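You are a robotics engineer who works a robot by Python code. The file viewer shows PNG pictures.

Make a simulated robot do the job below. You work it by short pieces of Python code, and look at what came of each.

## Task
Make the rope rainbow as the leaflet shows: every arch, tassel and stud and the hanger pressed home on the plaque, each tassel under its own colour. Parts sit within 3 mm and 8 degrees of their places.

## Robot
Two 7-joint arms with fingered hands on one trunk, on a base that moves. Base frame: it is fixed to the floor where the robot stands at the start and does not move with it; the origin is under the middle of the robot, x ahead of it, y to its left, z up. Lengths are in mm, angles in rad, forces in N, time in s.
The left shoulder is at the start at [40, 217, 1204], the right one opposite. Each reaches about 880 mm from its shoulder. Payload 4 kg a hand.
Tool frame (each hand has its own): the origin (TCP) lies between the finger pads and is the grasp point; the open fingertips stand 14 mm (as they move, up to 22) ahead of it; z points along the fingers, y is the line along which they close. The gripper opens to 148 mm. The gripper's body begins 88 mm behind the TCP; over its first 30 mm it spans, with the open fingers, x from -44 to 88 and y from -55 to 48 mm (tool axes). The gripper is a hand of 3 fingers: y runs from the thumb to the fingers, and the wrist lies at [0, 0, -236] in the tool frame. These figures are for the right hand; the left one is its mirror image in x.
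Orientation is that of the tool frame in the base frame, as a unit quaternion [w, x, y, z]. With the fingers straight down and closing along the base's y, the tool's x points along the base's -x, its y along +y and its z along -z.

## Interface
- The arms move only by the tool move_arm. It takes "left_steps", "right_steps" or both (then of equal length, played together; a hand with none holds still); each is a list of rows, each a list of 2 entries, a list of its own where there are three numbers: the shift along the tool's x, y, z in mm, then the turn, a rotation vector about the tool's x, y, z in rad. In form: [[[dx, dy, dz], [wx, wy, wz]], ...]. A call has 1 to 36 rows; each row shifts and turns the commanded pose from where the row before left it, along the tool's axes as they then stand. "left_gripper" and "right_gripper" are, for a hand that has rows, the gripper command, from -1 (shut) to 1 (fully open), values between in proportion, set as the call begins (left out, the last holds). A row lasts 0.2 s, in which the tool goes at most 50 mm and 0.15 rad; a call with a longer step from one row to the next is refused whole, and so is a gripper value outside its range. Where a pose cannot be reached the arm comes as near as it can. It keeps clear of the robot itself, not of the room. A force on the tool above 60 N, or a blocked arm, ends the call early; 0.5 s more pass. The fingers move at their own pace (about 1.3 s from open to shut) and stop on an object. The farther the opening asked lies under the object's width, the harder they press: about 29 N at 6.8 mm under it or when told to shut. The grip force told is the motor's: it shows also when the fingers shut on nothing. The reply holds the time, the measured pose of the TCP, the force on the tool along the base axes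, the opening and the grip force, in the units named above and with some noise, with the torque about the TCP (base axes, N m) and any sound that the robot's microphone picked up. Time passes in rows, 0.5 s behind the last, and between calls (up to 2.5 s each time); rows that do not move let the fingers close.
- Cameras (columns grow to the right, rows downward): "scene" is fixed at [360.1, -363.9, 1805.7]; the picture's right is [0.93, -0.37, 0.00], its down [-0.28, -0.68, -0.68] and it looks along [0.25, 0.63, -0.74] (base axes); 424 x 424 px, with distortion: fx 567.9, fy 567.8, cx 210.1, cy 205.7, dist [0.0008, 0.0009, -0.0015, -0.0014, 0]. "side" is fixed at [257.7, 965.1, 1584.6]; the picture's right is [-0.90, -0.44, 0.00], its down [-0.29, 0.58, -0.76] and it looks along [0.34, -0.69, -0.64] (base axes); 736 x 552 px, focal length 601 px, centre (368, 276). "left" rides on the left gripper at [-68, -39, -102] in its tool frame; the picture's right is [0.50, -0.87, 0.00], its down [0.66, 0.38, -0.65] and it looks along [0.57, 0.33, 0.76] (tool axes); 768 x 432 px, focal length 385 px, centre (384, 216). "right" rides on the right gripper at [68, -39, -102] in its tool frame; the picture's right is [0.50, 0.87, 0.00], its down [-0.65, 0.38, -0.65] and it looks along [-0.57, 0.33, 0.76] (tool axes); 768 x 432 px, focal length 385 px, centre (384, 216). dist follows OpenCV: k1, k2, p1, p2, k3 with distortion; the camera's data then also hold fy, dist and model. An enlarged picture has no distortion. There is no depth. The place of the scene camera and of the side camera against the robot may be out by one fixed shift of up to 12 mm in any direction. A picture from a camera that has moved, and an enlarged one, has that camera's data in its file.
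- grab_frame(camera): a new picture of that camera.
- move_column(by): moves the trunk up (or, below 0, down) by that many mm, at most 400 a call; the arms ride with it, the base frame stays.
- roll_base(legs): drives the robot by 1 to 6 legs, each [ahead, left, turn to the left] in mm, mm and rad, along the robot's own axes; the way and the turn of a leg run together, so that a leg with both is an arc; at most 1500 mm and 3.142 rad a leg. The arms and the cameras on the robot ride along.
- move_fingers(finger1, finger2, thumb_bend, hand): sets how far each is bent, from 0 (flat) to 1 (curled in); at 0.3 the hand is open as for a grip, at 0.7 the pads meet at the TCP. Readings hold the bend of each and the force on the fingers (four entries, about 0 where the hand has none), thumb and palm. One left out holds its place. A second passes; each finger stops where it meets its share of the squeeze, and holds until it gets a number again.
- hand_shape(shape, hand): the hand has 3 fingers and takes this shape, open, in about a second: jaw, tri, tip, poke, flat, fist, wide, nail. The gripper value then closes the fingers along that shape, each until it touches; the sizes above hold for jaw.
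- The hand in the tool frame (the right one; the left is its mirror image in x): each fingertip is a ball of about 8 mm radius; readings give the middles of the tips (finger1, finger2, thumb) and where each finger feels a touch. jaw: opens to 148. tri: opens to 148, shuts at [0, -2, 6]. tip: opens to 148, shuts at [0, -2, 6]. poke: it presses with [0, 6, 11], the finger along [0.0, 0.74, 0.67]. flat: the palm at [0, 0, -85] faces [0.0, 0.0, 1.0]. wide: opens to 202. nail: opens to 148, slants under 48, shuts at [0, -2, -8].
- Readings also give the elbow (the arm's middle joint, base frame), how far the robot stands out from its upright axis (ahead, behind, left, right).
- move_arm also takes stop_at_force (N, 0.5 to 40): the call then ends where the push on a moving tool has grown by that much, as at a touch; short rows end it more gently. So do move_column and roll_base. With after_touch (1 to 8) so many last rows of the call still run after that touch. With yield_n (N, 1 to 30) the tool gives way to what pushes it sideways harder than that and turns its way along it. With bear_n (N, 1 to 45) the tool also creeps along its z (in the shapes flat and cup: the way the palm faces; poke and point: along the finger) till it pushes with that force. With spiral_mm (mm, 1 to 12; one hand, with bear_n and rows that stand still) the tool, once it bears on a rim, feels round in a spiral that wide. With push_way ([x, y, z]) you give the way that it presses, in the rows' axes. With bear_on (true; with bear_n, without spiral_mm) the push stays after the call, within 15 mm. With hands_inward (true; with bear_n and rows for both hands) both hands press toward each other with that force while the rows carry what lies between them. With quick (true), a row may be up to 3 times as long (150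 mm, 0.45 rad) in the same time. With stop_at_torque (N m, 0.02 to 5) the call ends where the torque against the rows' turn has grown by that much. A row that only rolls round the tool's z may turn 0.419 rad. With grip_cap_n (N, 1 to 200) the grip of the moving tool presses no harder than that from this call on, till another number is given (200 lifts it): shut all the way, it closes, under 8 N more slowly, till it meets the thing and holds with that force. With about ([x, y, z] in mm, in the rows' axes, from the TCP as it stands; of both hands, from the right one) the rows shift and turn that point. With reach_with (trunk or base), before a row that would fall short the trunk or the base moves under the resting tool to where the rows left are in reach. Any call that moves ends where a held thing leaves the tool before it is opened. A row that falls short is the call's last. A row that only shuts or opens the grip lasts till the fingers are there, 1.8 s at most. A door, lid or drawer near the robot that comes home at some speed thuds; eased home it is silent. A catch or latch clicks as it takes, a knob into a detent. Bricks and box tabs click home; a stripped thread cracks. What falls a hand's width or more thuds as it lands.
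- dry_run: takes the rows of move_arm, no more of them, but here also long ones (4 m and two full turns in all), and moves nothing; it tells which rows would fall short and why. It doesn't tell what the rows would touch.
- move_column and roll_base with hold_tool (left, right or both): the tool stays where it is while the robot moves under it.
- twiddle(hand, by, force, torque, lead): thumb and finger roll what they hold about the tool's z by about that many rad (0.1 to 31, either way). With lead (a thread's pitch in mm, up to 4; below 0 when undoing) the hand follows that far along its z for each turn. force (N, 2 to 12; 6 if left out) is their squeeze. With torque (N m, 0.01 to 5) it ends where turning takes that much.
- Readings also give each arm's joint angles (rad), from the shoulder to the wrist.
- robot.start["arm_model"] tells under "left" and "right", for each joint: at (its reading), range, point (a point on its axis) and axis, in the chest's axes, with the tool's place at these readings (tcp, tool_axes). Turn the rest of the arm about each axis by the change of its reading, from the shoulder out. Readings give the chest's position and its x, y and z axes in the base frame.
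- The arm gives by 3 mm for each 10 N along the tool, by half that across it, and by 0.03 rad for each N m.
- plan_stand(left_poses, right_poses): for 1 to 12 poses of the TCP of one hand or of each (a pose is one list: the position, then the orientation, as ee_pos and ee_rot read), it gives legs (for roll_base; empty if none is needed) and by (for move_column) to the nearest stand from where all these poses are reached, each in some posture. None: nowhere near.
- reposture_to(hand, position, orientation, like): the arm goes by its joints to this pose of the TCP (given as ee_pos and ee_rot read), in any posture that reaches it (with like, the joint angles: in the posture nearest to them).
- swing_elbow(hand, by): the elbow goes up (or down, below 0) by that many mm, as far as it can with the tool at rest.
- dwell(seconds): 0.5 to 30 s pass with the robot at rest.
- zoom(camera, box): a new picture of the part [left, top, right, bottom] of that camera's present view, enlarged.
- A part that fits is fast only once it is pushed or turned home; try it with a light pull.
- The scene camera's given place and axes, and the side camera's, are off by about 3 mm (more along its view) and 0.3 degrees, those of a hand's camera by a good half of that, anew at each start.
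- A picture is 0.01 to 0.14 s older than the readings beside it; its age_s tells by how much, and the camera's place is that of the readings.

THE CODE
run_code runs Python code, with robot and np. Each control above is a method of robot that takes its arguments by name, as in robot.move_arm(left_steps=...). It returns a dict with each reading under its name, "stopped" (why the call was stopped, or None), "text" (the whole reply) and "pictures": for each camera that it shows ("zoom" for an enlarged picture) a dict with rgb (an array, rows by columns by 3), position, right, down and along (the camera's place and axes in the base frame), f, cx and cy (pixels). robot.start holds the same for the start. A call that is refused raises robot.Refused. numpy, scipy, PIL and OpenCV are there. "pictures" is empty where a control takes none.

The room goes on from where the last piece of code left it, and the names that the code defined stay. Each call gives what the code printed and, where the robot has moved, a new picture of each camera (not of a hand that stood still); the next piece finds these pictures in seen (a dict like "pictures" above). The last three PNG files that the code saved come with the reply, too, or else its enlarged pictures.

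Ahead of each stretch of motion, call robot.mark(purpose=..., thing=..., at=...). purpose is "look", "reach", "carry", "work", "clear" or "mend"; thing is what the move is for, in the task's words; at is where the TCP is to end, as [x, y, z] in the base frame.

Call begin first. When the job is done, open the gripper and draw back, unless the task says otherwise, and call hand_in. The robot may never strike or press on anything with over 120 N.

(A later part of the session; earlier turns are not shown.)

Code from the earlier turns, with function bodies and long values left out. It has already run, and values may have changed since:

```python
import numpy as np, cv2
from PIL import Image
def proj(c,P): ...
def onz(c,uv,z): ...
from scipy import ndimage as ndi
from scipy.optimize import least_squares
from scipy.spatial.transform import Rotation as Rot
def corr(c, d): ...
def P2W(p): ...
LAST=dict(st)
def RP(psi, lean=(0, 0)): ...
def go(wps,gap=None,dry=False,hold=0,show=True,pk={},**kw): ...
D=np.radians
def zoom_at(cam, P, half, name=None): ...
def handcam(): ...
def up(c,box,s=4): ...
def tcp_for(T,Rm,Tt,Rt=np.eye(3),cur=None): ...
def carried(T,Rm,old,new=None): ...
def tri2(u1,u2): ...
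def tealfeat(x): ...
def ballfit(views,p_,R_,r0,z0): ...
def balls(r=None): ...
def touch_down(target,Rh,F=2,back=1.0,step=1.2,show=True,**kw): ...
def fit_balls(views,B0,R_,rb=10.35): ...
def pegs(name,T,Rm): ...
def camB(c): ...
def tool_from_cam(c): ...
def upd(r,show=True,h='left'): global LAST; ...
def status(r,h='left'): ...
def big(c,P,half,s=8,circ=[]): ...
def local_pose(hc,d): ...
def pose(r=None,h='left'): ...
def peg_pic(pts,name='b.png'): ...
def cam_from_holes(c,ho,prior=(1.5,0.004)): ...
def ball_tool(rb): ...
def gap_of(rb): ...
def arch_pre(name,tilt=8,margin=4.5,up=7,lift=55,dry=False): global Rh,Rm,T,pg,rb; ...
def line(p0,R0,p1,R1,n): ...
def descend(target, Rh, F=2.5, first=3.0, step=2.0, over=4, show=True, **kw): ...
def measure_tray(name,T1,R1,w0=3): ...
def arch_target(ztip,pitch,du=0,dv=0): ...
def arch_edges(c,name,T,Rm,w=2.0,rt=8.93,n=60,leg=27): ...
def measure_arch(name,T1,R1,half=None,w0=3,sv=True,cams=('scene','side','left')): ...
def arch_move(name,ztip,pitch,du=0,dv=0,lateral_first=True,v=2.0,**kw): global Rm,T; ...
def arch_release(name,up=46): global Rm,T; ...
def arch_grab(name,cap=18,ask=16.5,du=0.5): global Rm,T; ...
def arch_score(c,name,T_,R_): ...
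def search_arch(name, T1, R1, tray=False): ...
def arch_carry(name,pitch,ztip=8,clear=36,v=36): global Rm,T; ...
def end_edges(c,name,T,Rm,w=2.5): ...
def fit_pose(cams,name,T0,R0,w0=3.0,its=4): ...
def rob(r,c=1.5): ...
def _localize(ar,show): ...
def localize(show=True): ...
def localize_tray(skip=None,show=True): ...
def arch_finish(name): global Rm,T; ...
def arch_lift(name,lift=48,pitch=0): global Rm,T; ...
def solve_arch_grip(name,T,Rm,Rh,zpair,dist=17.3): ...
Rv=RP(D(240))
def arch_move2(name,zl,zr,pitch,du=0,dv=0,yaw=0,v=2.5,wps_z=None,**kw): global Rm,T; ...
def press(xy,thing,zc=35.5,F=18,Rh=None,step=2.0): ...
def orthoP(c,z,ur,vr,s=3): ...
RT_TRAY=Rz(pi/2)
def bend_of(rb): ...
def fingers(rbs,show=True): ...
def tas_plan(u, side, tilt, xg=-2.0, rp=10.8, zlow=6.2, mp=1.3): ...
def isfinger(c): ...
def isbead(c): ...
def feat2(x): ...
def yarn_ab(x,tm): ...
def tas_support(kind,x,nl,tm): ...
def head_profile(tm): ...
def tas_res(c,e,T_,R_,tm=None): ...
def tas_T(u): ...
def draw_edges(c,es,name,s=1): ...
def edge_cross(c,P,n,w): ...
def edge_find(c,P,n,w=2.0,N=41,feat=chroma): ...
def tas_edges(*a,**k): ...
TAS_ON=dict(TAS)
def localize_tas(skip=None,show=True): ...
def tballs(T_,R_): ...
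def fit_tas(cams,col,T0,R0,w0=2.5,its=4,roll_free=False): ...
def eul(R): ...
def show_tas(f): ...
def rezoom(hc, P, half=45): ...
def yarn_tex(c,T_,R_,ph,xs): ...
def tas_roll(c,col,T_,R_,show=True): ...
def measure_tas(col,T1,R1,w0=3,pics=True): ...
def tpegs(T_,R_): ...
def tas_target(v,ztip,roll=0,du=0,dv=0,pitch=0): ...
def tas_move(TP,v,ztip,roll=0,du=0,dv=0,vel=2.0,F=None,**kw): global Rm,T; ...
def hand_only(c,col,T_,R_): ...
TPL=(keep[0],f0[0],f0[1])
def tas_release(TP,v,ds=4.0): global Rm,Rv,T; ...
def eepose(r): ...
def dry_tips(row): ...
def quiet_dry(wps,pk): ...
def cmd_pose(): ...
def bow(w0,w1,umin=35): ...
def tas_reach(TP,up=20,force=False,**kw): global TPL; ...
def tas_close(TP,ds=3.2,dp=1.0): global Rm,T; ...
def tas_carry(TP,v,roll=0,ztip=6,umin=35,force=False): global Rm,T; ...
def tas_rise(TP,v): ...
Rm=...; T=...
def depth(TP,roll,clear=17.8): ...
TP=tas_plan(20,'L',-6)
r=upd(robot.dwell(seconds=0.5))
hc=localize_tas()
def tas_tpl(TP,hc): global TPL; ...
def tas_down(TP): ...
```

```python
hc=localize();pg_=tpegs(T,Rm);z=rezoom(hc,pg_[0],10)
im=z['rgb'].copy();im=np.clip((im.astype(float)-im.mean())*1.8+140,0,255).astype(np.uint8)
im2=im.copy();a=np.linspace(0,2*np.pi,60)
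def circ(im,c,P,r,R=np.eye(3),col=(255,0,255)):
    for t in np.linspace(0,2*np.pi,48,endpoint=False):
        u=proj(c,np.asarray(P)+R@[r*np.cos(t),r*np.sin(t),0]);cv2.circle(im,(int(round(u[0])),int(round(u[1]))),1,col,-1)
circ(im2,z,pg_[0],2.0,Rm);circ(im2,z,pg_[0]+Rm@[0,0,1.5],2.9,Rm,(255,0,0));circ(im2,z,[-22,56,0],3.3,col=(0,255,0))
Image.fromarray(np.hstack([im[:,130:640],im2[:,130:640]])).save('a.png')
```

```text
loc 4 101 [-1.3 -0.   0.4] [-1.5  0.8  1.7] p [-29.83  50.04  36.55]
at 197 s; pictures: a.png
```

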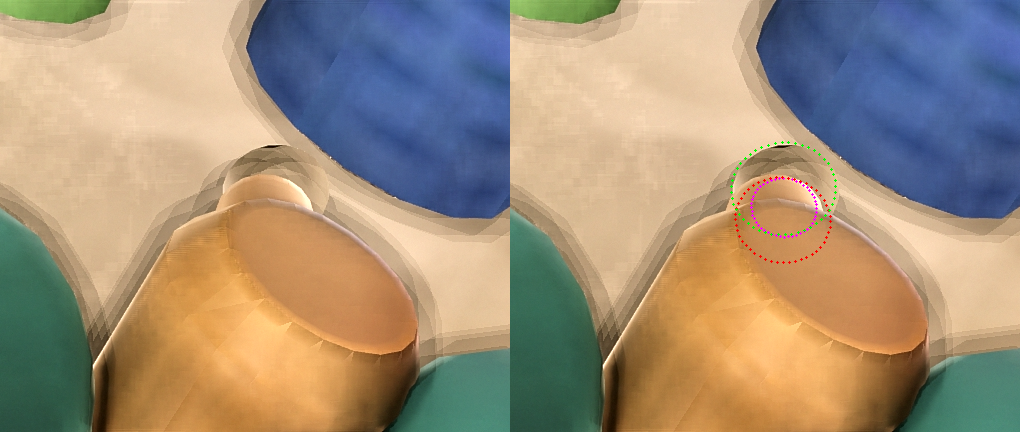

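```python
def peg_fix(T_,R_,hc=None,name='b.png',v=None,show=True):
    hc=localize(False) if hc is None else hc
    P0=tpegs(T_,R_)[0];z=rezoom(hc,P0,10);g=ndi.gaussian_filter(z['rgb'].astype(float)@[.5,.35,.15],1.2)
    def outline(R):
        pts=[]
        for h,r in((0,2.0),(1.3,2.9),(4,2.9)):
            t=np.linspace(0,2*np.pi,90);pts+= [proj(z,tpegs(T_,R)[0]+R@[r*np.cos(a),r*np.sin(a),h]) for a in t]
        hull=cv2.convexHull(np.array(pts,np.float32))[:,0];c=np.array(proj(z,tpegs(T_,R)[0]+R@[0,0,1.3]))
        an=np.arctan2(hull[:,0]-c[0],-(hull[:,1]-c[1]));rr=np.hypot(*(hull-c).T);o=np.argsort(an)
        A=D(np.arange(-80,80.1,4));r_=np.interp(A,an[o],rr[o]);n=np.stack([np.sin(A),-np.cos(A)],1)
        # hide what the bead covers
        t=np.linspace(0,2*np.pi,40);bp=np.array([proj(z,T_+R@[x,8.3*np.cos(a),8.3*np.sin(a)]) for x in(13.6,-13) for a in t],np.float32);bh=cv2.convexHull(bp)
        q=c+n*r_[:,None];m=np.array([cv2.pointPolygonTest(bh,(float(a),float(b)),True)<0 for a,b in q])
        return q[m],n[m]
    def sc(q,n):
        f=lambda a:ndi.map_coordinates(g,a[:,::-1].T,order=1)
        return np.clip(f(q-2*n)-f(q+2*n),-6,10).mean()
    best=[]
    for d_ in np.arange(-7,7.1,0.5):
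        R=R_@Rot.from_rotvec([D(d_),0,0]).as_matrix();q,n=outline(R)
        if len(q)<10: continue
        for dy in range(-14,15): best.append((sc(q+[0,dy],n),d_,dy,len(q)))
    if not best: print('  peg hidden');return R_
    s,d_,dy,N=max(best);R=R_@Rot.from_rotvec([D(d_),0,0]).as_matrix();q,n=outline(R)
    im=np.clip((z['rgb'].astype(float)-z['rgb'].mean())*1.6+140,0,255).astype(np.uint8)
    for a in q+[0,dy]: cv2.circle(im,(int(round(a[0])),int(round(a[1]))),1,(255,0,0),-1)
    if v is not None: circ(im,z,[-22,v,0],3.3,col=(0,255,0))
    if name: Image.fromarray(im).save(name)
    if show: print('  peg: droll',d_,'dy px',dy,'score',round(s,1),N,'rpy',eul(R),'pegs',tpegs(T_,R).round(1).tolist())
    return R if s>3.5 else R_
Rm2=peg_fix(T,Rm,v=56)
```

```text
peg: droll 7.0 dy px 1 score 4.6 13 rpy [ 0.62 -0.85 -1.09] pegs [[-20.8, 59.0, 4.3], [-34.8, 59.2, 4.1]]
at 197 s; pictures: b.png
```

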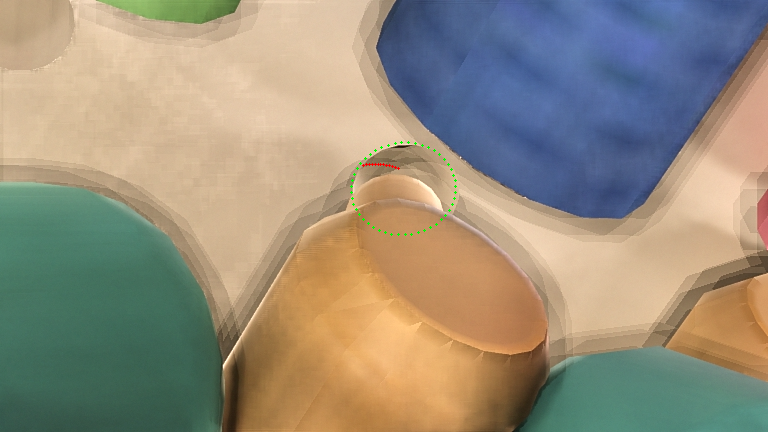

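```python
def peg_fix(T_,R_,hc=None,name='b.png',v=None,show=True,arc=(-60,60)):
    hc=localize(False) if hc is None else hc
    P0=tpegs(T_,R_)[0];z=rezoom(hc,P0,10);rgb=z['rgb'].astype(float)
    g=ndi.gaussian_filter(rgb[...,0]*1.0-rgb[...,2]*0.6,1.2)
    def outline(R):
        P=tpegs(T_,R)[0];c=np.array(proj(z,P+R@[0,0,1.3]));A=D(np.arange(arc[0],arc[1]+.1,4));n=np.stack([np.sin(A),-np.cos(A)],1)
        t=np.linspace(0,2*np.pi,120);pts=np.array([proj(z,P+R@[r*np.cos(a),r*np.sin(a),h]) for h,r in((0,2.0),(1.3,2.9),(4,2.9)) for a in t])
        return pts[np.argmax(pts@n.T,0)],n
    f=lambda a:ndi.map_coordinates(g,a[:,::-1].T,order=1)
    q0,n=outline(R_);best=[]
    for dx in range(-30,31):
        for dy in range(-24,25): q=q0+[dx,dy];best.append((np.clip(f(q-2*n)-f(q+2*n),-4,7).mean(),dx,dy))
    s,dx,dy=max(best)
    # roll that explains the sideways part
    u1=np.array(proj(z,tpegs(T_,R_@Rot.from_rotvec([D(1),0,0]).as_matrix())[0]))-proj(z,P0);d_=dx/u1[0]
    R=R_@Rot.from_rotvec([D(d_),0,0]).as_matrix()
    im=np.clip((rgb-rgb.mean())*1.6+140,0,255).astype(np.uint8)
    for a in q0+[dx,dy]: cv2.circle(im,(int(round(a[0])),int(round(a[1]))),1,(255,0,0),-1)
    if v is not None: circ(im,z,[-22,v,0],3.3,col=(0,255,0))
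    if name: Image.fromarray(im).save(name)
    if show: print('  peg: px',dx,dy,'droll',round(d_,1),'left dy',round(dy-d_*u1[1],1),'score',round(s,1),'rpy',eul(R),'pegs',tpegs(T_,R).round(1).tolist())
    return R,s
Rm2,s=peg_fix(T,Rm,v=56)
```

```text
peg: px -8 -2 droll 1.9 left dy 2.2 score 7.0 rpy [-4.51 -0.85 -1.09] pegs [[-20.9, 57.4, 4.3], [-34.8, 57.7, 4.1]]
at 197 s; pictures: b.png
```

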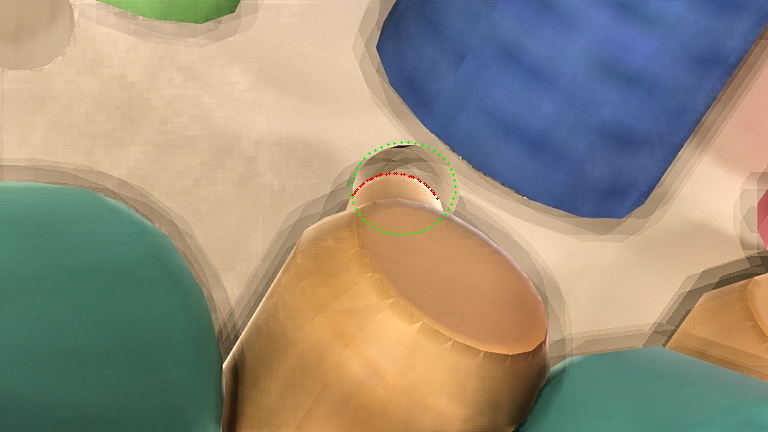

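```python
Rm=Rm2
tas_move(TP,56,-4.5,roll=-7,F=2.5,vel=2.0);print(balls())
```

```text
move [-0.53 -0.18 -8.41] [-2.48  0.87  1.07]
t=198.8 p=[-29.75  48.31  28.85] psi=150.35 z=[-0.065, -0.156] F=[-0.5  0.9 -0.1] gap=14.9 grip=4.0 ff=[2.3, 2.0, 2.5] q=[1.2, 2.0, -1.8, 1.8, -1.7, 1.3, -0.8]
  loc 3 90 [-0.8 -0.1  0.1] [-2.3  0.8  1.6] p [-30.27  48.76  28.89]
  roll change -1.5 ncc 0.71
T [-27.94  57.32  13.74] rpy [-8.42  0.05  0.27] [[42, 7, 13, 14], [31, 0, 0, 0]] sd [0.5 0.3 0.8] [1.2 0.4] 0.28
  vs expected [0.33 0.26 0.34] [-1.5   0.33  0.14] 
  pegs [[-21.5, 54.8, -3.4], [-35.5, 54.7, -3.4]] grip [[-2.8, 17.9, 2.9, 18.2, 9.1], [-13.2, -16.8, 4.8, 17.5, 16.0], [6.7, -17.1, 5.0, 17.8, 16.3]]
[[-30.86  75.46  13.97]
 [-41.04  41.36  20.95]
 [-21.17  41.17  21.17]]
at 199 s; pictures: scene, left, side, a.png
```

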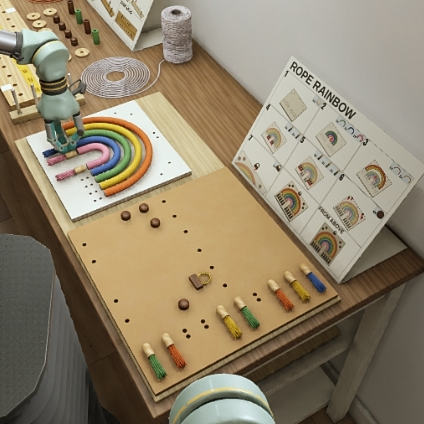

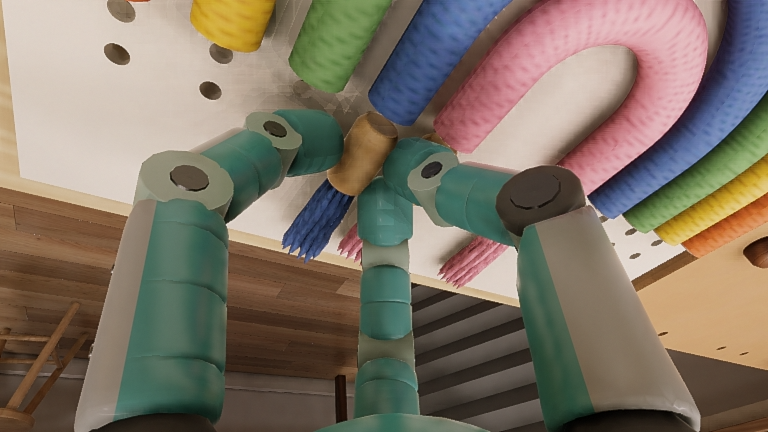

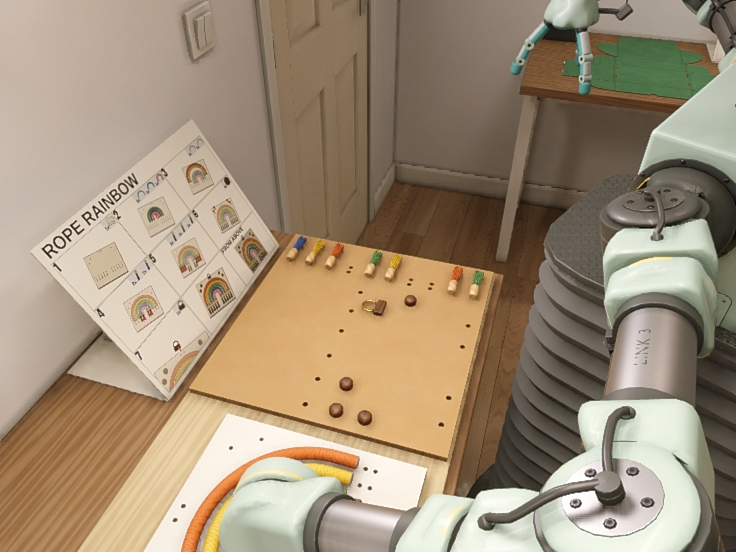

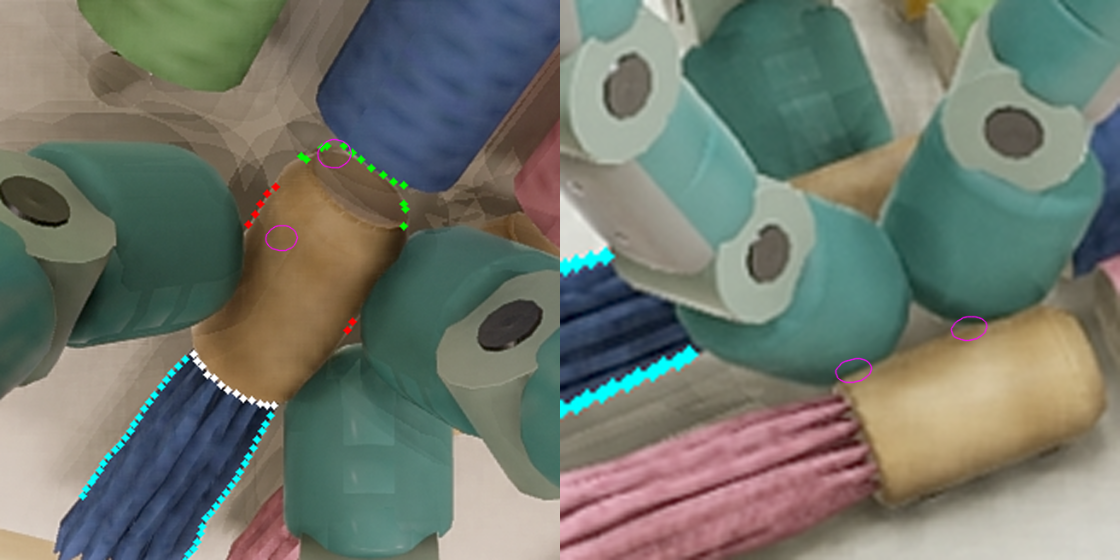

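```python
def tas_release(TP,v,ds=2.2,rp=14.0):
    global T,Rm,Rv
    sgv=1 if v>0 else -1;Rv=RP(D(150 if TP['side']=='L' else 90))
    robot.mark(purpose='clear',thing=TP['col']+' tassel',at=P2W([-30.5,v-2.3*sgv,42]).tolist())
    t=np.array(LAST['left_fingertips'][TP['si']]);rbs=[rp]*3;rbs[TP['si']]=np.hypot(*t[:2])+3.3+ds
    r=fingers(rbs);print(r['left_fingertips'])
    localize(False);T0=(T+np.array([-28.5,v,8.2]))/2
    T,Rm=measure_tas(TP['col'],T0,Rot.from_rotvec(Rot.from_matrix(Rm).as_rotvec()/2).as_matrix(),w0=4.5)
tas_release(TP,56)
```

```text
t=200.2 p=[-31.04  48.06  30.61] psi=150.42 z=[-0.065, -0.157] F=[0.1 0.8 1.5] gap=18.7 grip=1.1 ff=[0.1, 0.0, 2.6] q=[1.2, 2.0, -1.8, 1.8, -1.7, 1.3, -0.8]
[[-23.3, 14.0, 7.2], [9.3, 4.5, 5.9], [0.4, -11.1, 6.4]]
  loc 1 90 [-1.1 -1.2 -0.7] [-0.5 -0.8  0.6] p [-30.51  49.67  30.05]
  roll change 2.0 ncc 0.68
T [-29.12  55.7    7.89] rpy [-2.21  0.15 -1.7 ] [[42, 19, 14, 11], [36, 4, 0, 0]] sd [0.2 0.1 0.2] [0.4 0.3] 0.33
  vs expected [-0.9  -0.95 -3.08] [ 2.    0.13 -1.83] 
  pegs [[-22.8, 54.8, -9.4], [-36.8, 55.3, -9.4]] grip [[-3.5, 22.0, 7.7, 23.3, 19.3], [-12.9, -15.8, 14.2, 21.2, 41.9], [10.7, -15.2, 12.2, 19.5, 38.8]]
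at 200 s; pictures: scene, left, side, a.png
```

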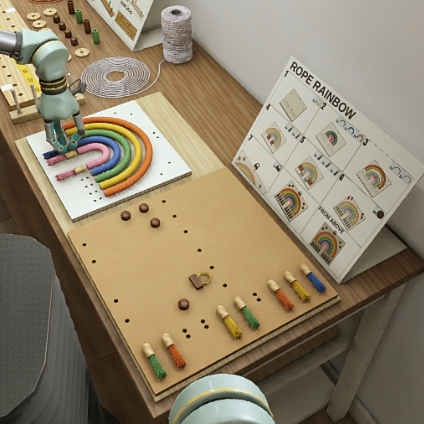

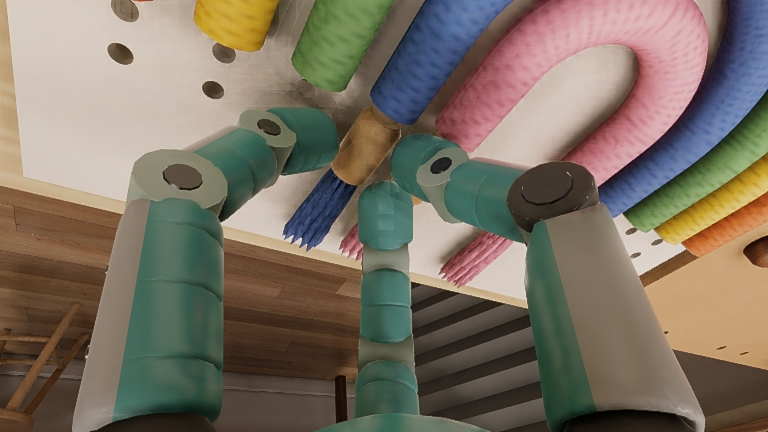

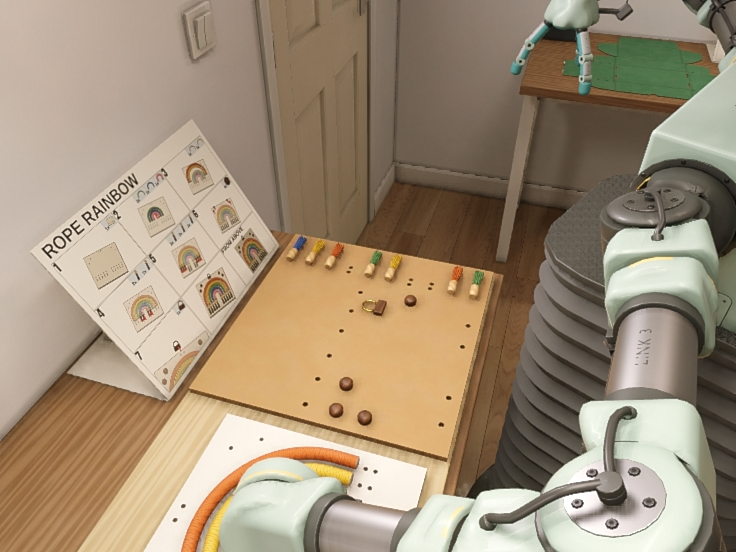

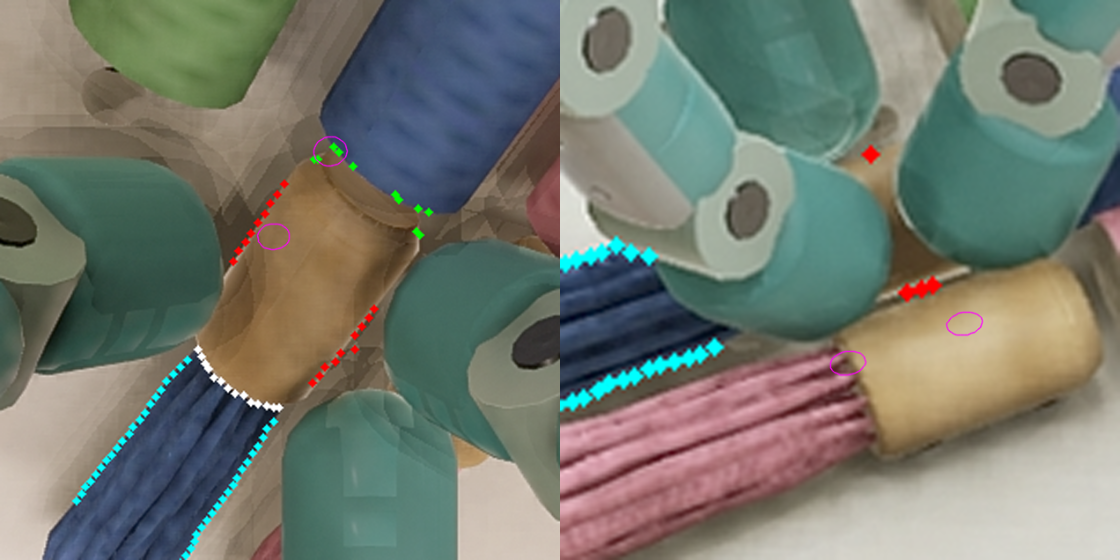

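```python
def tas_finish(TP,v):
    global T,Rm
    sgv=1 if v>0 else -1;p,R=pose()
    go([(p+[0,0,6],R,5),(np.array([-30.5,v-2.3*sgv,42]),Rv,7)],pk=dict(v=7,w=0.06,acc=8,vend=3,vstart=2.5,blend=4));localize(False)
    T,Rm=measure_tas(TP['col'],np.array([-28.5,v,8.2]),np.eye(3))
    if T[2]<10.3 and abs(T[1]-v)<2:
        ok=press((-30.5,v-2.3*sgv),TP['col']+' tassel',zc=34);localize(False);print('SNAP',ok);return ok
    return False
tas_finish(TP,56)
for tl in(-6,-3,0):
    TP2=tas_plan(260,'R',tl);c0=cmd_pose()
    wps=bow((c0[0]+[0,0,25],c0[1]),(TP2['pg']+[0,0,50],TP2['Rh']))+[(TP2['pg']-[0,0,3],TP2['Rh'])]
    print(tl,quiet_dry(wps,dict(v=46,acc=11,start=c0)))
```

```text
t=201.7 p=[-31.56  52.29  42.13] psi=150.03 z=[-0.002, -0.008] F=[ 0.2  0.8 -0.3] gap=20.4 grip=0.0 ff=[0.0, 0.1, 0.1] q=[1.2, 2.0, -1.7, 1.9, -1.9, 1.3, -0.6]
  loc 7 121 [-0.3 -0.8  0.1] [-1.3  0.4  0.6] p [-31.28  52.73  41.62]
  roll change -2.5 ncc 0.71
T [-28.96  55.69   7.83] rpy [-2.5   0.29 -1.84] [[38, 18, 13, 15], [38, 17, 6, 8]] sd [0.1 0.1 0.2] [0.4 0.2] 0.32
  vs expected [-0.46 -0.31 -0.37] [-2.5   0.29 -1.84] 
  pegs [[-22.7, 54.7, -9.5], [-36.7, 55.2, -9.4]] grip [[-3.5, 27.1, 25.6, 37.2, 43.4], [-15.1, -12.7, 23.0, 26.3, 61.0], [10.1, -11.3, 23.5, 26.1, 64.3]]
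t=204.2 p=[-28.94  52.95  34.67] psi=149.99 z=[0.004, 0.005] F=[-0.8 -1.5  5.4] gap=0.1 grip=7.6 ff=[0.1, 0.1, 0.1] q=[1.2, 2.0, -1.7, 1.9, -1.9, 1.2, -0.5]
   >> heard: snap
   >> stopped in row 10 (left hand): the force on the tool changed by as much as was asked; the commanded pose now lies on the row's line, as far along as the tool got
SNAP True
-6 True
-3 True
0 True
at 204 s; pictures: scene, left, side, a.png
```

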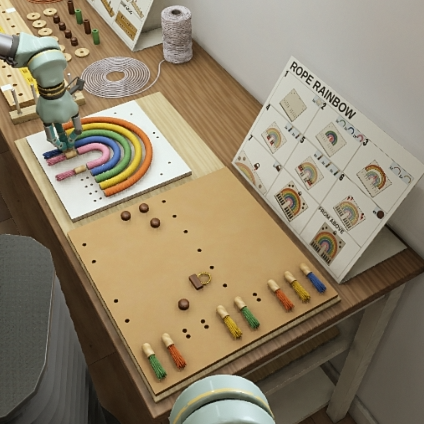

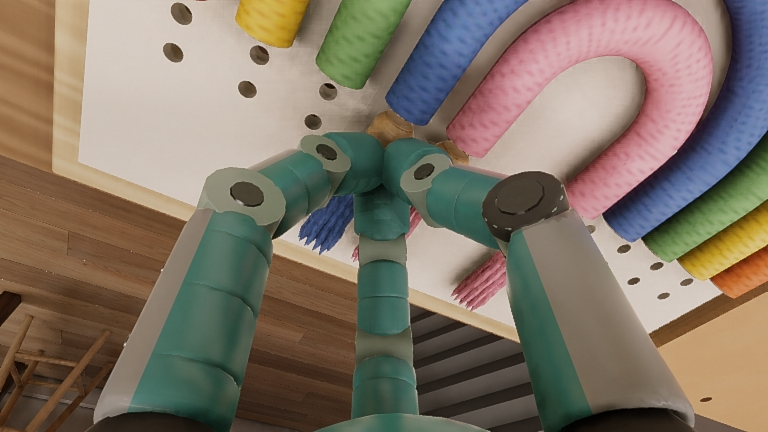

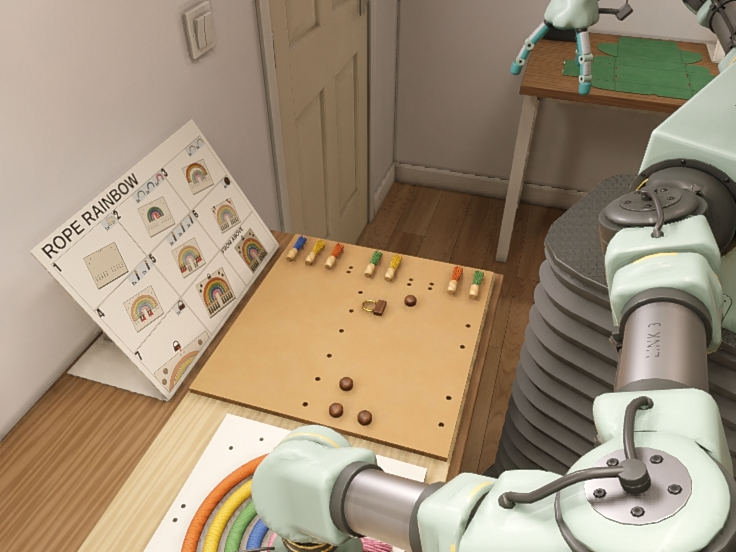

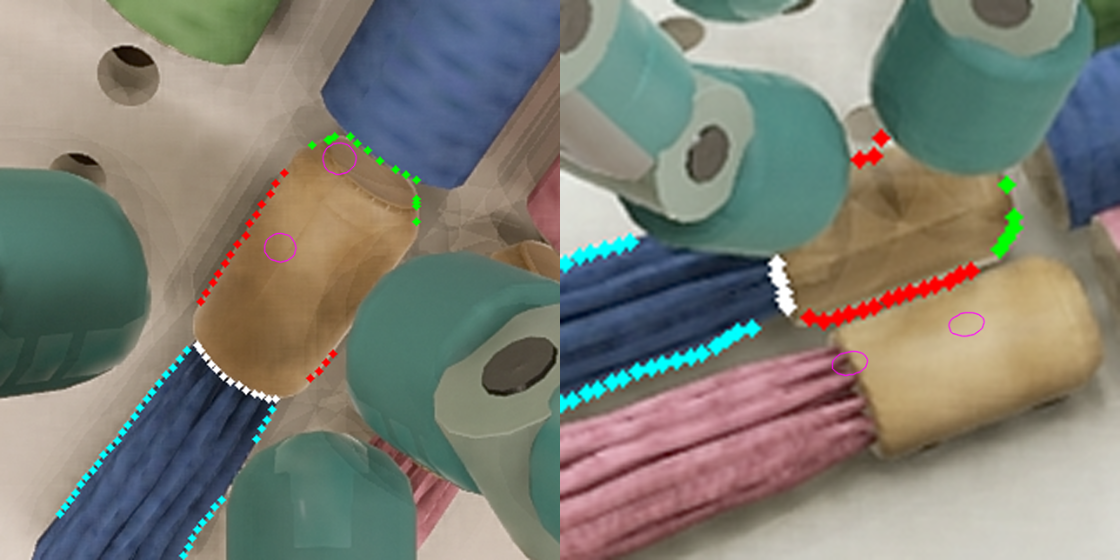

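```python
def tas_reach(TP,up=20,force=False,**kw):
    p,R=cmd_pose();pg,Rh=TP['pg'],TP['Rh']
    dirv=pg-p;dirv[2]=0;dirv/=np.linalg.norm(dirv)
    wps=bow((np.r_[p[:2]+dirv[:2]*8,max(p[2]+20,60)],R),(pg+[0,0,50]-dirv*8,Rh))+[(pg+[1.5,0,up],Rh,16)]
    pk=dict(v=46,acc=11,vend=3,blend=18,start=(p,R))
    if not quiet_dry(wps,pk) and not force: return False
    robot.mark(purpose='reach',thing=TP['col']+' tassel',at=P2W(pg).tolist())
    r=go(wps,pk=pk,gap=17.0,grip_cap_n=9,**kw)
    if r['stopped']: return False
    rbs=[TP['rp']]*3;rbs[TP['si']]=TP['rs']+TP['mp']+2.4
    r=fingers(rbs,show=False);print(r['left_fingertips'],r['left_bend'])
    hc=localize_tas();print('  err',pose()[0]-pg-[0,0,up],tballs(tas_T(TP['u']),RT_TRAY))
    tas_tpl(TP,hc)
    return True
TP=tas_plan(260,'R',-6);print(tas_reach(TP))
```

```text
t=208.8 p=[ 252.53 -541.02   39.98] psi=179.90 z=[-0.109, 0.003] F=[-0.  -0.3  0.9] gap=18.0 grip=0.1 ff=[0.0, 0.0, 0.0] q=[1.4, 0.2, -1.4, 0.4, -2.3, 1.9, 0.1]
[[-8.1, 4.4, 6.2], [8.3, 3.7, 6.0], [-0.2, -28.0, 6.5]] [0.69, 0.7, 0.59]
  loc 151 [-1.  -0.4 -0. ] [-0.  -0.3 -0.3] p [ 252.   -540.03   39.84]
  err [ 2.51 -1.53  1.11] [[7.5, 15.1, 26.0, 30.1, 60.0], [-14.7, 14.4, 26.1, 29.8, 61.2], [-3.3, -22.0, 21.6, 30.9, 44.5]]
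T [ 260.08 -536.33    5.06] rpy [-0.   -0.16 90.01] [[33, 26, 11, 14], [43, 1, 0, 0]] sd [0.2 0.3 0.5] [0.9 0.3] 0.28
True
at 210 s; pictures: scene, left, side, c.png
```

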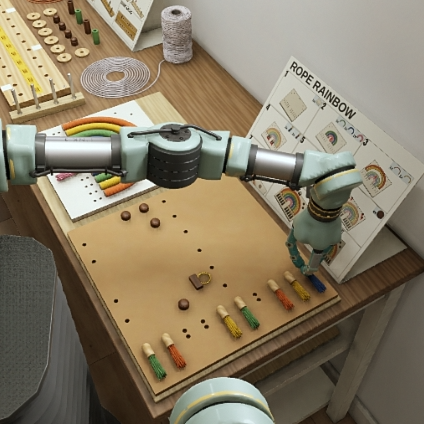

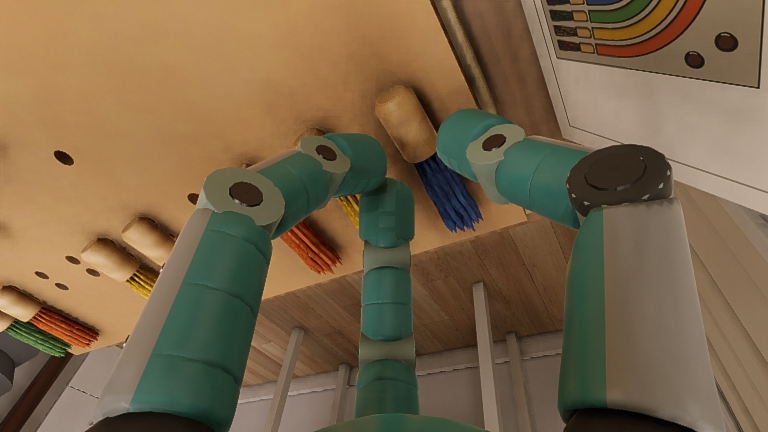

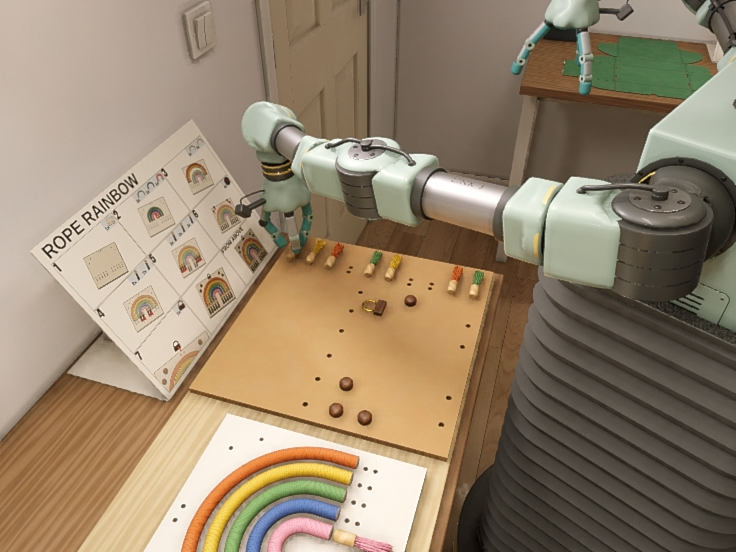

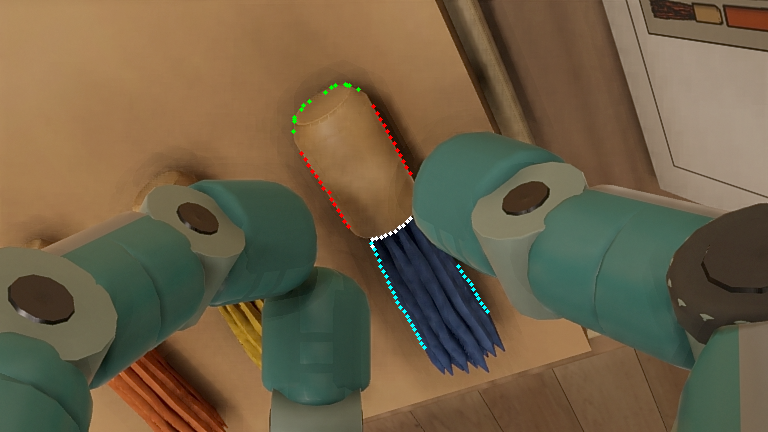

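```python
hz=TPL[0]
print([onz(hz,uv,-3.3) for uv in[(437,5),(497,130),(587,348)]])
```

```text
[array([ 285.03, -519.46,   -3.3 ]), array([ 285.74, -547.2 ,   -3.3 ]), array([ 284.28, -613.05,   -3.3 ])]
at 210 s; pictures: none, as the robot has not moved
```

```python
def tas_down(TP):
    si=TP['si'];pr=[i for i in range(3) if i!=si];p,R=pose();Bp=TP['B'];B=balls()
    tg=TP['pg'].copy();tg[0]=p[0]+Bp[pr,0].mean()-TP['sg']*1.2-B[pr,0].mean();tg[1]=p[1]+Bp[pr,1].mean()+0.5-B[pr,1].mean()
    r=descend(tg,TP['Rh'],F=2.5,first=4,step=2.4,over=3.0);localize_tas();q=tballs(tas_T(TP['u']),RT_TRAY);print(q,r.get('left_touch'))
    return 5<balls()[:,2].min()<7.4
if tas_down(TP): tas_close(TP)
```

```text
t=212.9 p=[ 251.44 -538.5    18.9 ] psi=179.98 z=[-0.103, 0.001] F=[-0.3  0.5 -0.4] gap=18.2 grip=0.1 ff=[0.0, 0.0, 0.1] q=[1.4, 0.2, -1.4, 0.4, -2.3, 1.8, 0.1]
   >> stopped in row 11 (left hand): the force on the tool changed by as much as was asked; the commanded pose now lies on the row's line, as far along as the tool got
  loc 136 [-1.3  0.8  4. ] [0.3 0.7 0.2] p [ 248.56 -540.67   16.64]
[[6.8, 18.5, 2.8, 18.7, 8.5], [-15.3, 17.7, 2.9, 18.0, 9.2], [-4.0, -18.7, -1.4, 18.7, -4.2]] None
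at 213 s; pictures: scene, left, side
```

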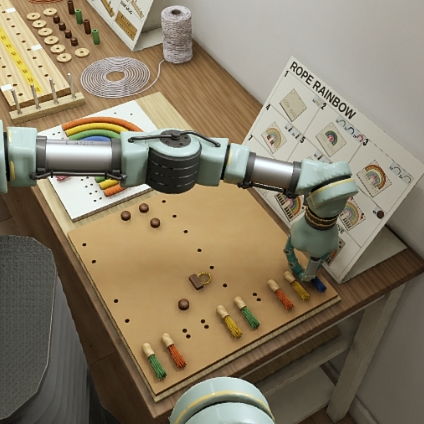

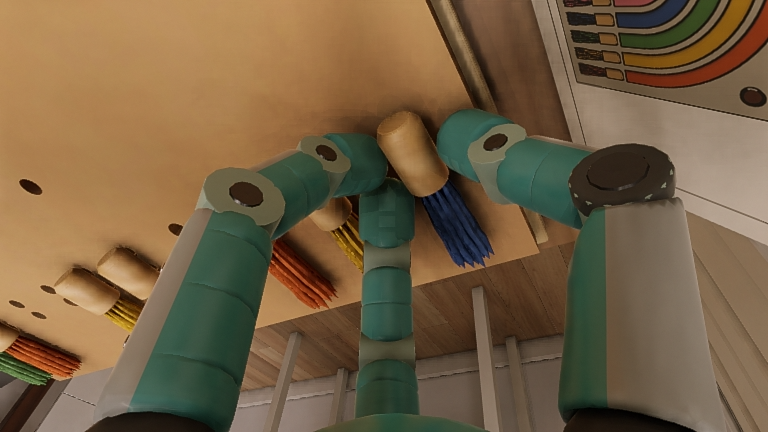

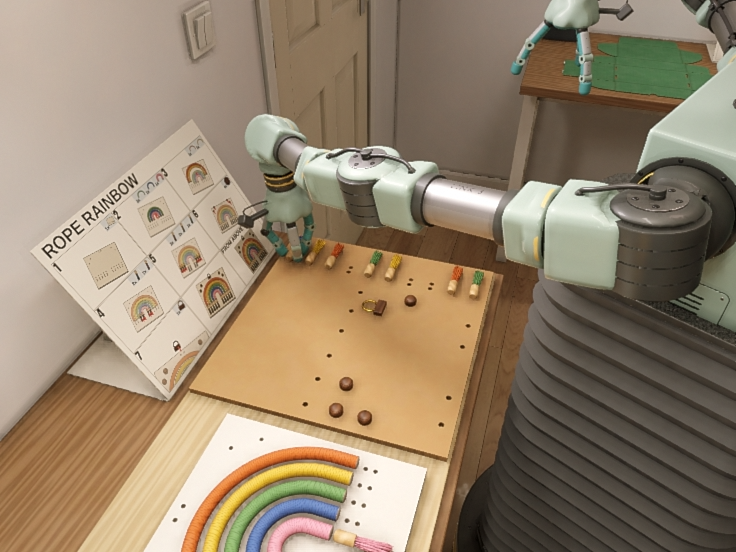

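```python
DPRI=np.array([-1.0,-0.4,0,0,-0.0003,-0.0003])
def localize_tas(skip=None,show=True,tied=False):
    global DPRI
    hc=handcam();d0=DPRI if tied else np.zeros(6);d=d0.copy();sp,sr=(0.25,0.0008) if tied else (0.9,0.0018)
    for it in range(3):
        cc=corr(hc,d);ed={u:tas_edges(cc,col,tas_T(u),RT_TRAY,3 if (it==0 and not tied) else 1.5) for u,col in TAS_ON.items() if u!=skip and abs(u-pose()[0][0])<130};ed={u:e for u,e in ed.items() if len(e)}
        N=sum(len(e) for e in ed.values());we=min(1,np.sqrt((15 if tied else 40)/max(N,1)))
        s=least_squares(lambda d:np.concatenate([rob(tas_res(corr(hc,d),e,tas_T(u),RT_TRAY)/0.3)*we for u,e in ed.items()]+[(d-d0)[:3]/sp,(d-d0)[3:]/sr]),d,x_scale=[1,1,1,.005,.005,.005]);d=s.x
    local_pose(hc,d)
    if not tied: DPRI=d
    if show: print('  loc',N,d[:3].round(1),(d[3:]*1000).round(1),'p',pose()[0])
    return corr(hc,d)
def tas_down(TP):
    si=TP['si'];pr=[i for i in range(3) if i!=si];p,R=pose();Bp=TP['B'];B=balls()
    tg=TP['pg'].copy();tg[0]=p[0]+Bp[pr,0].mean()-TP['sg']*1.2-B[pr,0].mean();tg[1]=p[1]+Bp[pr,1].mean()+0.5-B[pr,1].mean()
    r=descend(tg,TP['Rh'],F=2.5,first=4,step=2.4,over=3.0);localize_tas(tied=True);q=tballs(tas_T(TP['u']),RT_TRAY);print(q,r.get('left_touch'))
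    return 4.7<balls()[:,2].min()<7.6
def tas_close(TP,ds=3.2,dp=1.0):
    global T,Rm
    rbs=[TP['rp']-dp]*3;rbs[TP['si']]=TP['rs']-ds
    r=fingers(rbs);print(r['left_fingertips'],r['left_bend'],r.get('left_touch'))
    hc=localize_tas(skip=TP['u'],tied=True);hz=rezoom(hc,tas_T(TP['u'])+[0,-15,0]);cs_=zoom_at('scene',tas_T(TP['u'])+[0,-15,0],40)
    f=fit_tas([hz,cs_],TP['col'],tas_T(TP['u']),RT_TRAY);T,Rm=f[:2];Rm=tas_roll(hz,TP['col'],T,Rm);show_tas((T,Rm)+f[2:]);print(tballs(T,Rm))
    draw_edges(hz,[e for c,e in f[2] if c is hz],'a.png');draw_edges(cs_,[e for c,e in f[2] if c is cs_],'b.png')
localize_tas(tied=True);print(tballs(tas_T(260),RT_TRAY))
if 4.7<balls()[:,2].min()<7.6: tas_close(TP)
```

```text
loc 136 [-1.  -0.2  0.3] [-0.1 -0.2 -0.2] p [ 250.59 -537.61   18.76]
[[9.9, 16.4, 4.9, 17.1, 16.6], [-12.3, 15.7, 5.0, 16.5, 17.7], [-0.9, -20.7, 0.7, 20.7, 2.0]]
t=214.3 p=[ 251.64 -538.14   19.09] psi=179.99 z=[-0.103, 0.0] F=[ 0.6 -0.1  0.6] gap=13.5 grip=7.9 ff=[3.9, 4.3, 7.8] q=[1.4, 0.2, -1.4, 0.4, -2.3, 1.8, 0.1]
[[-7.1, 5.3, 5.5], [7.1, 5.0, 6.3], [0.3, -21.7, 5.2]] [0.7, 0.7, 0.63] [[-5.6, 0.2, 7.1], [5.7, 0.2, 7.7], [-0.2, -16.9, 7.2]]
  loc 65 [-0.7 -0.4  0.1] [ 0.   0.3 -0.4] p [ 251.13 -537.59   18.81]
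  roll change 0.0 ncc 0.94
T [ 258.62 -535.52    4.31] rpy [ 0.    0.26 90.08] [[42, 8, 14, 15], [32, 3, 0, 7]] sd [0.1 0.1 0.2] [0.5 0.3] 0.44
[[7.9, 15.3, 6.3, 16.6, 22.4], [-12.0, 15.1, 5.4, 16.1, 19.6], [-2.4, -16.5, 3.3, 16.8, 11.2]]
at 214 s; pictures: scene, left, side, a.png, b.png
```

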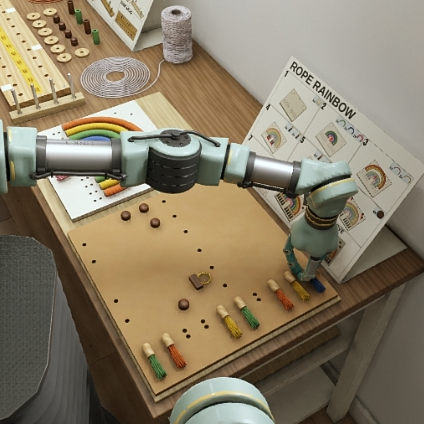

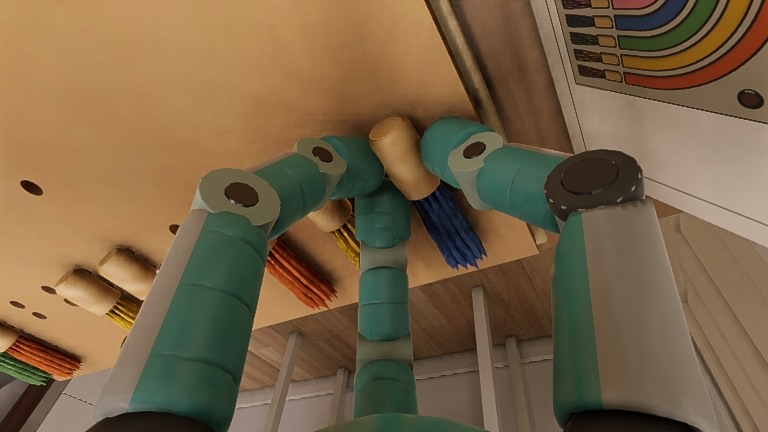

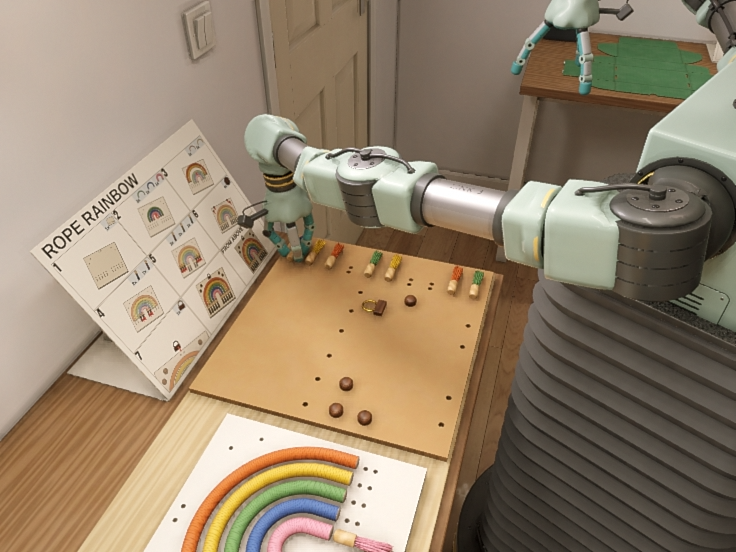

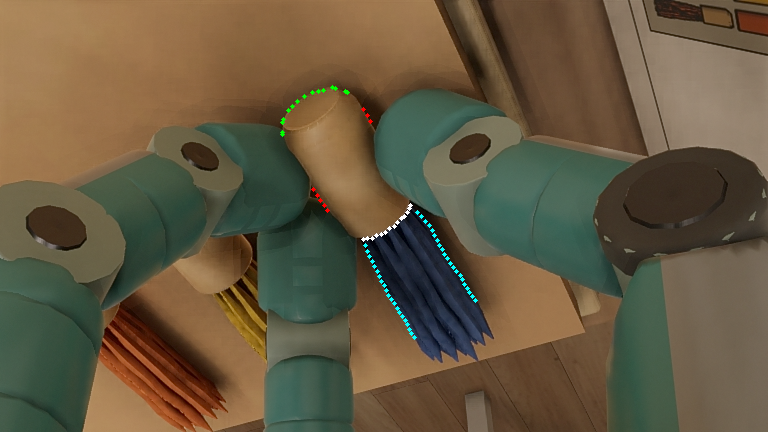

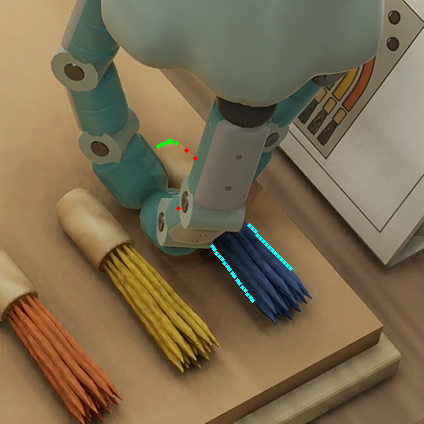

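```python
tas_carry(TP,-56,roll=5,ztip=5.5)
Rm2,s=peg_fix(T,Rm,v=-56);print(balls())
```

```text
cmd-loc [-1.2   1.48 -0.69] target [-30.53 -51.31  37.82]
t=219.1 p=[-32.   -50.4   38.04] psi=90.09 z=[0.002, 0.187] F=[ 0.4 -0.2  0.4] gap=13.4 grip=7.9 ff=[4.4, 4.4, 7.0] q=[1.4, 1.8, -1.8, 2.3, -2.4, 1.7, -1.1]
  loc 9 79 [ 1.5 -0.5  0.9] [-1.1  0.6 -1.2] p [-33.05 -51.42  36.93]
  roll change 3.5 ncc 0.73
T [-30.1  -58.14  23.06] rpy [ 8.43 -1.32 -0.33] [[42, 6, 14, 13], [42, 1, 14, 0], [17, 2, 5, 7]] sd [0.1 0.2 0.2] [0.5 0.3] 0.64
  vs expected [ 0.84 -0.5   1.22] [ 3.51 -1.48 -0.58] 
  pegs [[-23.3, -55.6, 6.1], [-37.3, -55.6, 5.8]] grip [[7.1, 16.0, 3.9, 16.5, 13.6], [-12.9, 15.7, 3.5, 16.1, 12.6], [-3.1, -15.9, 3.1, 16.2, 10.9]]
  peg: px 12 -3 droll -2.8 left dy 3.1 score 7.0 rpy [ 5.65 -1.32 -0.33] pegs [[-23.3, -56.5, 6.0], [-37.3, -56.4, 5.7]]
[[-23.1  -42.88  29.42]
 [-43.01 -43.07  28.54]
 [-33.27 -74.34  23.68]]
at 219 s; pictures: scene, left, side, a.png, b.png
```

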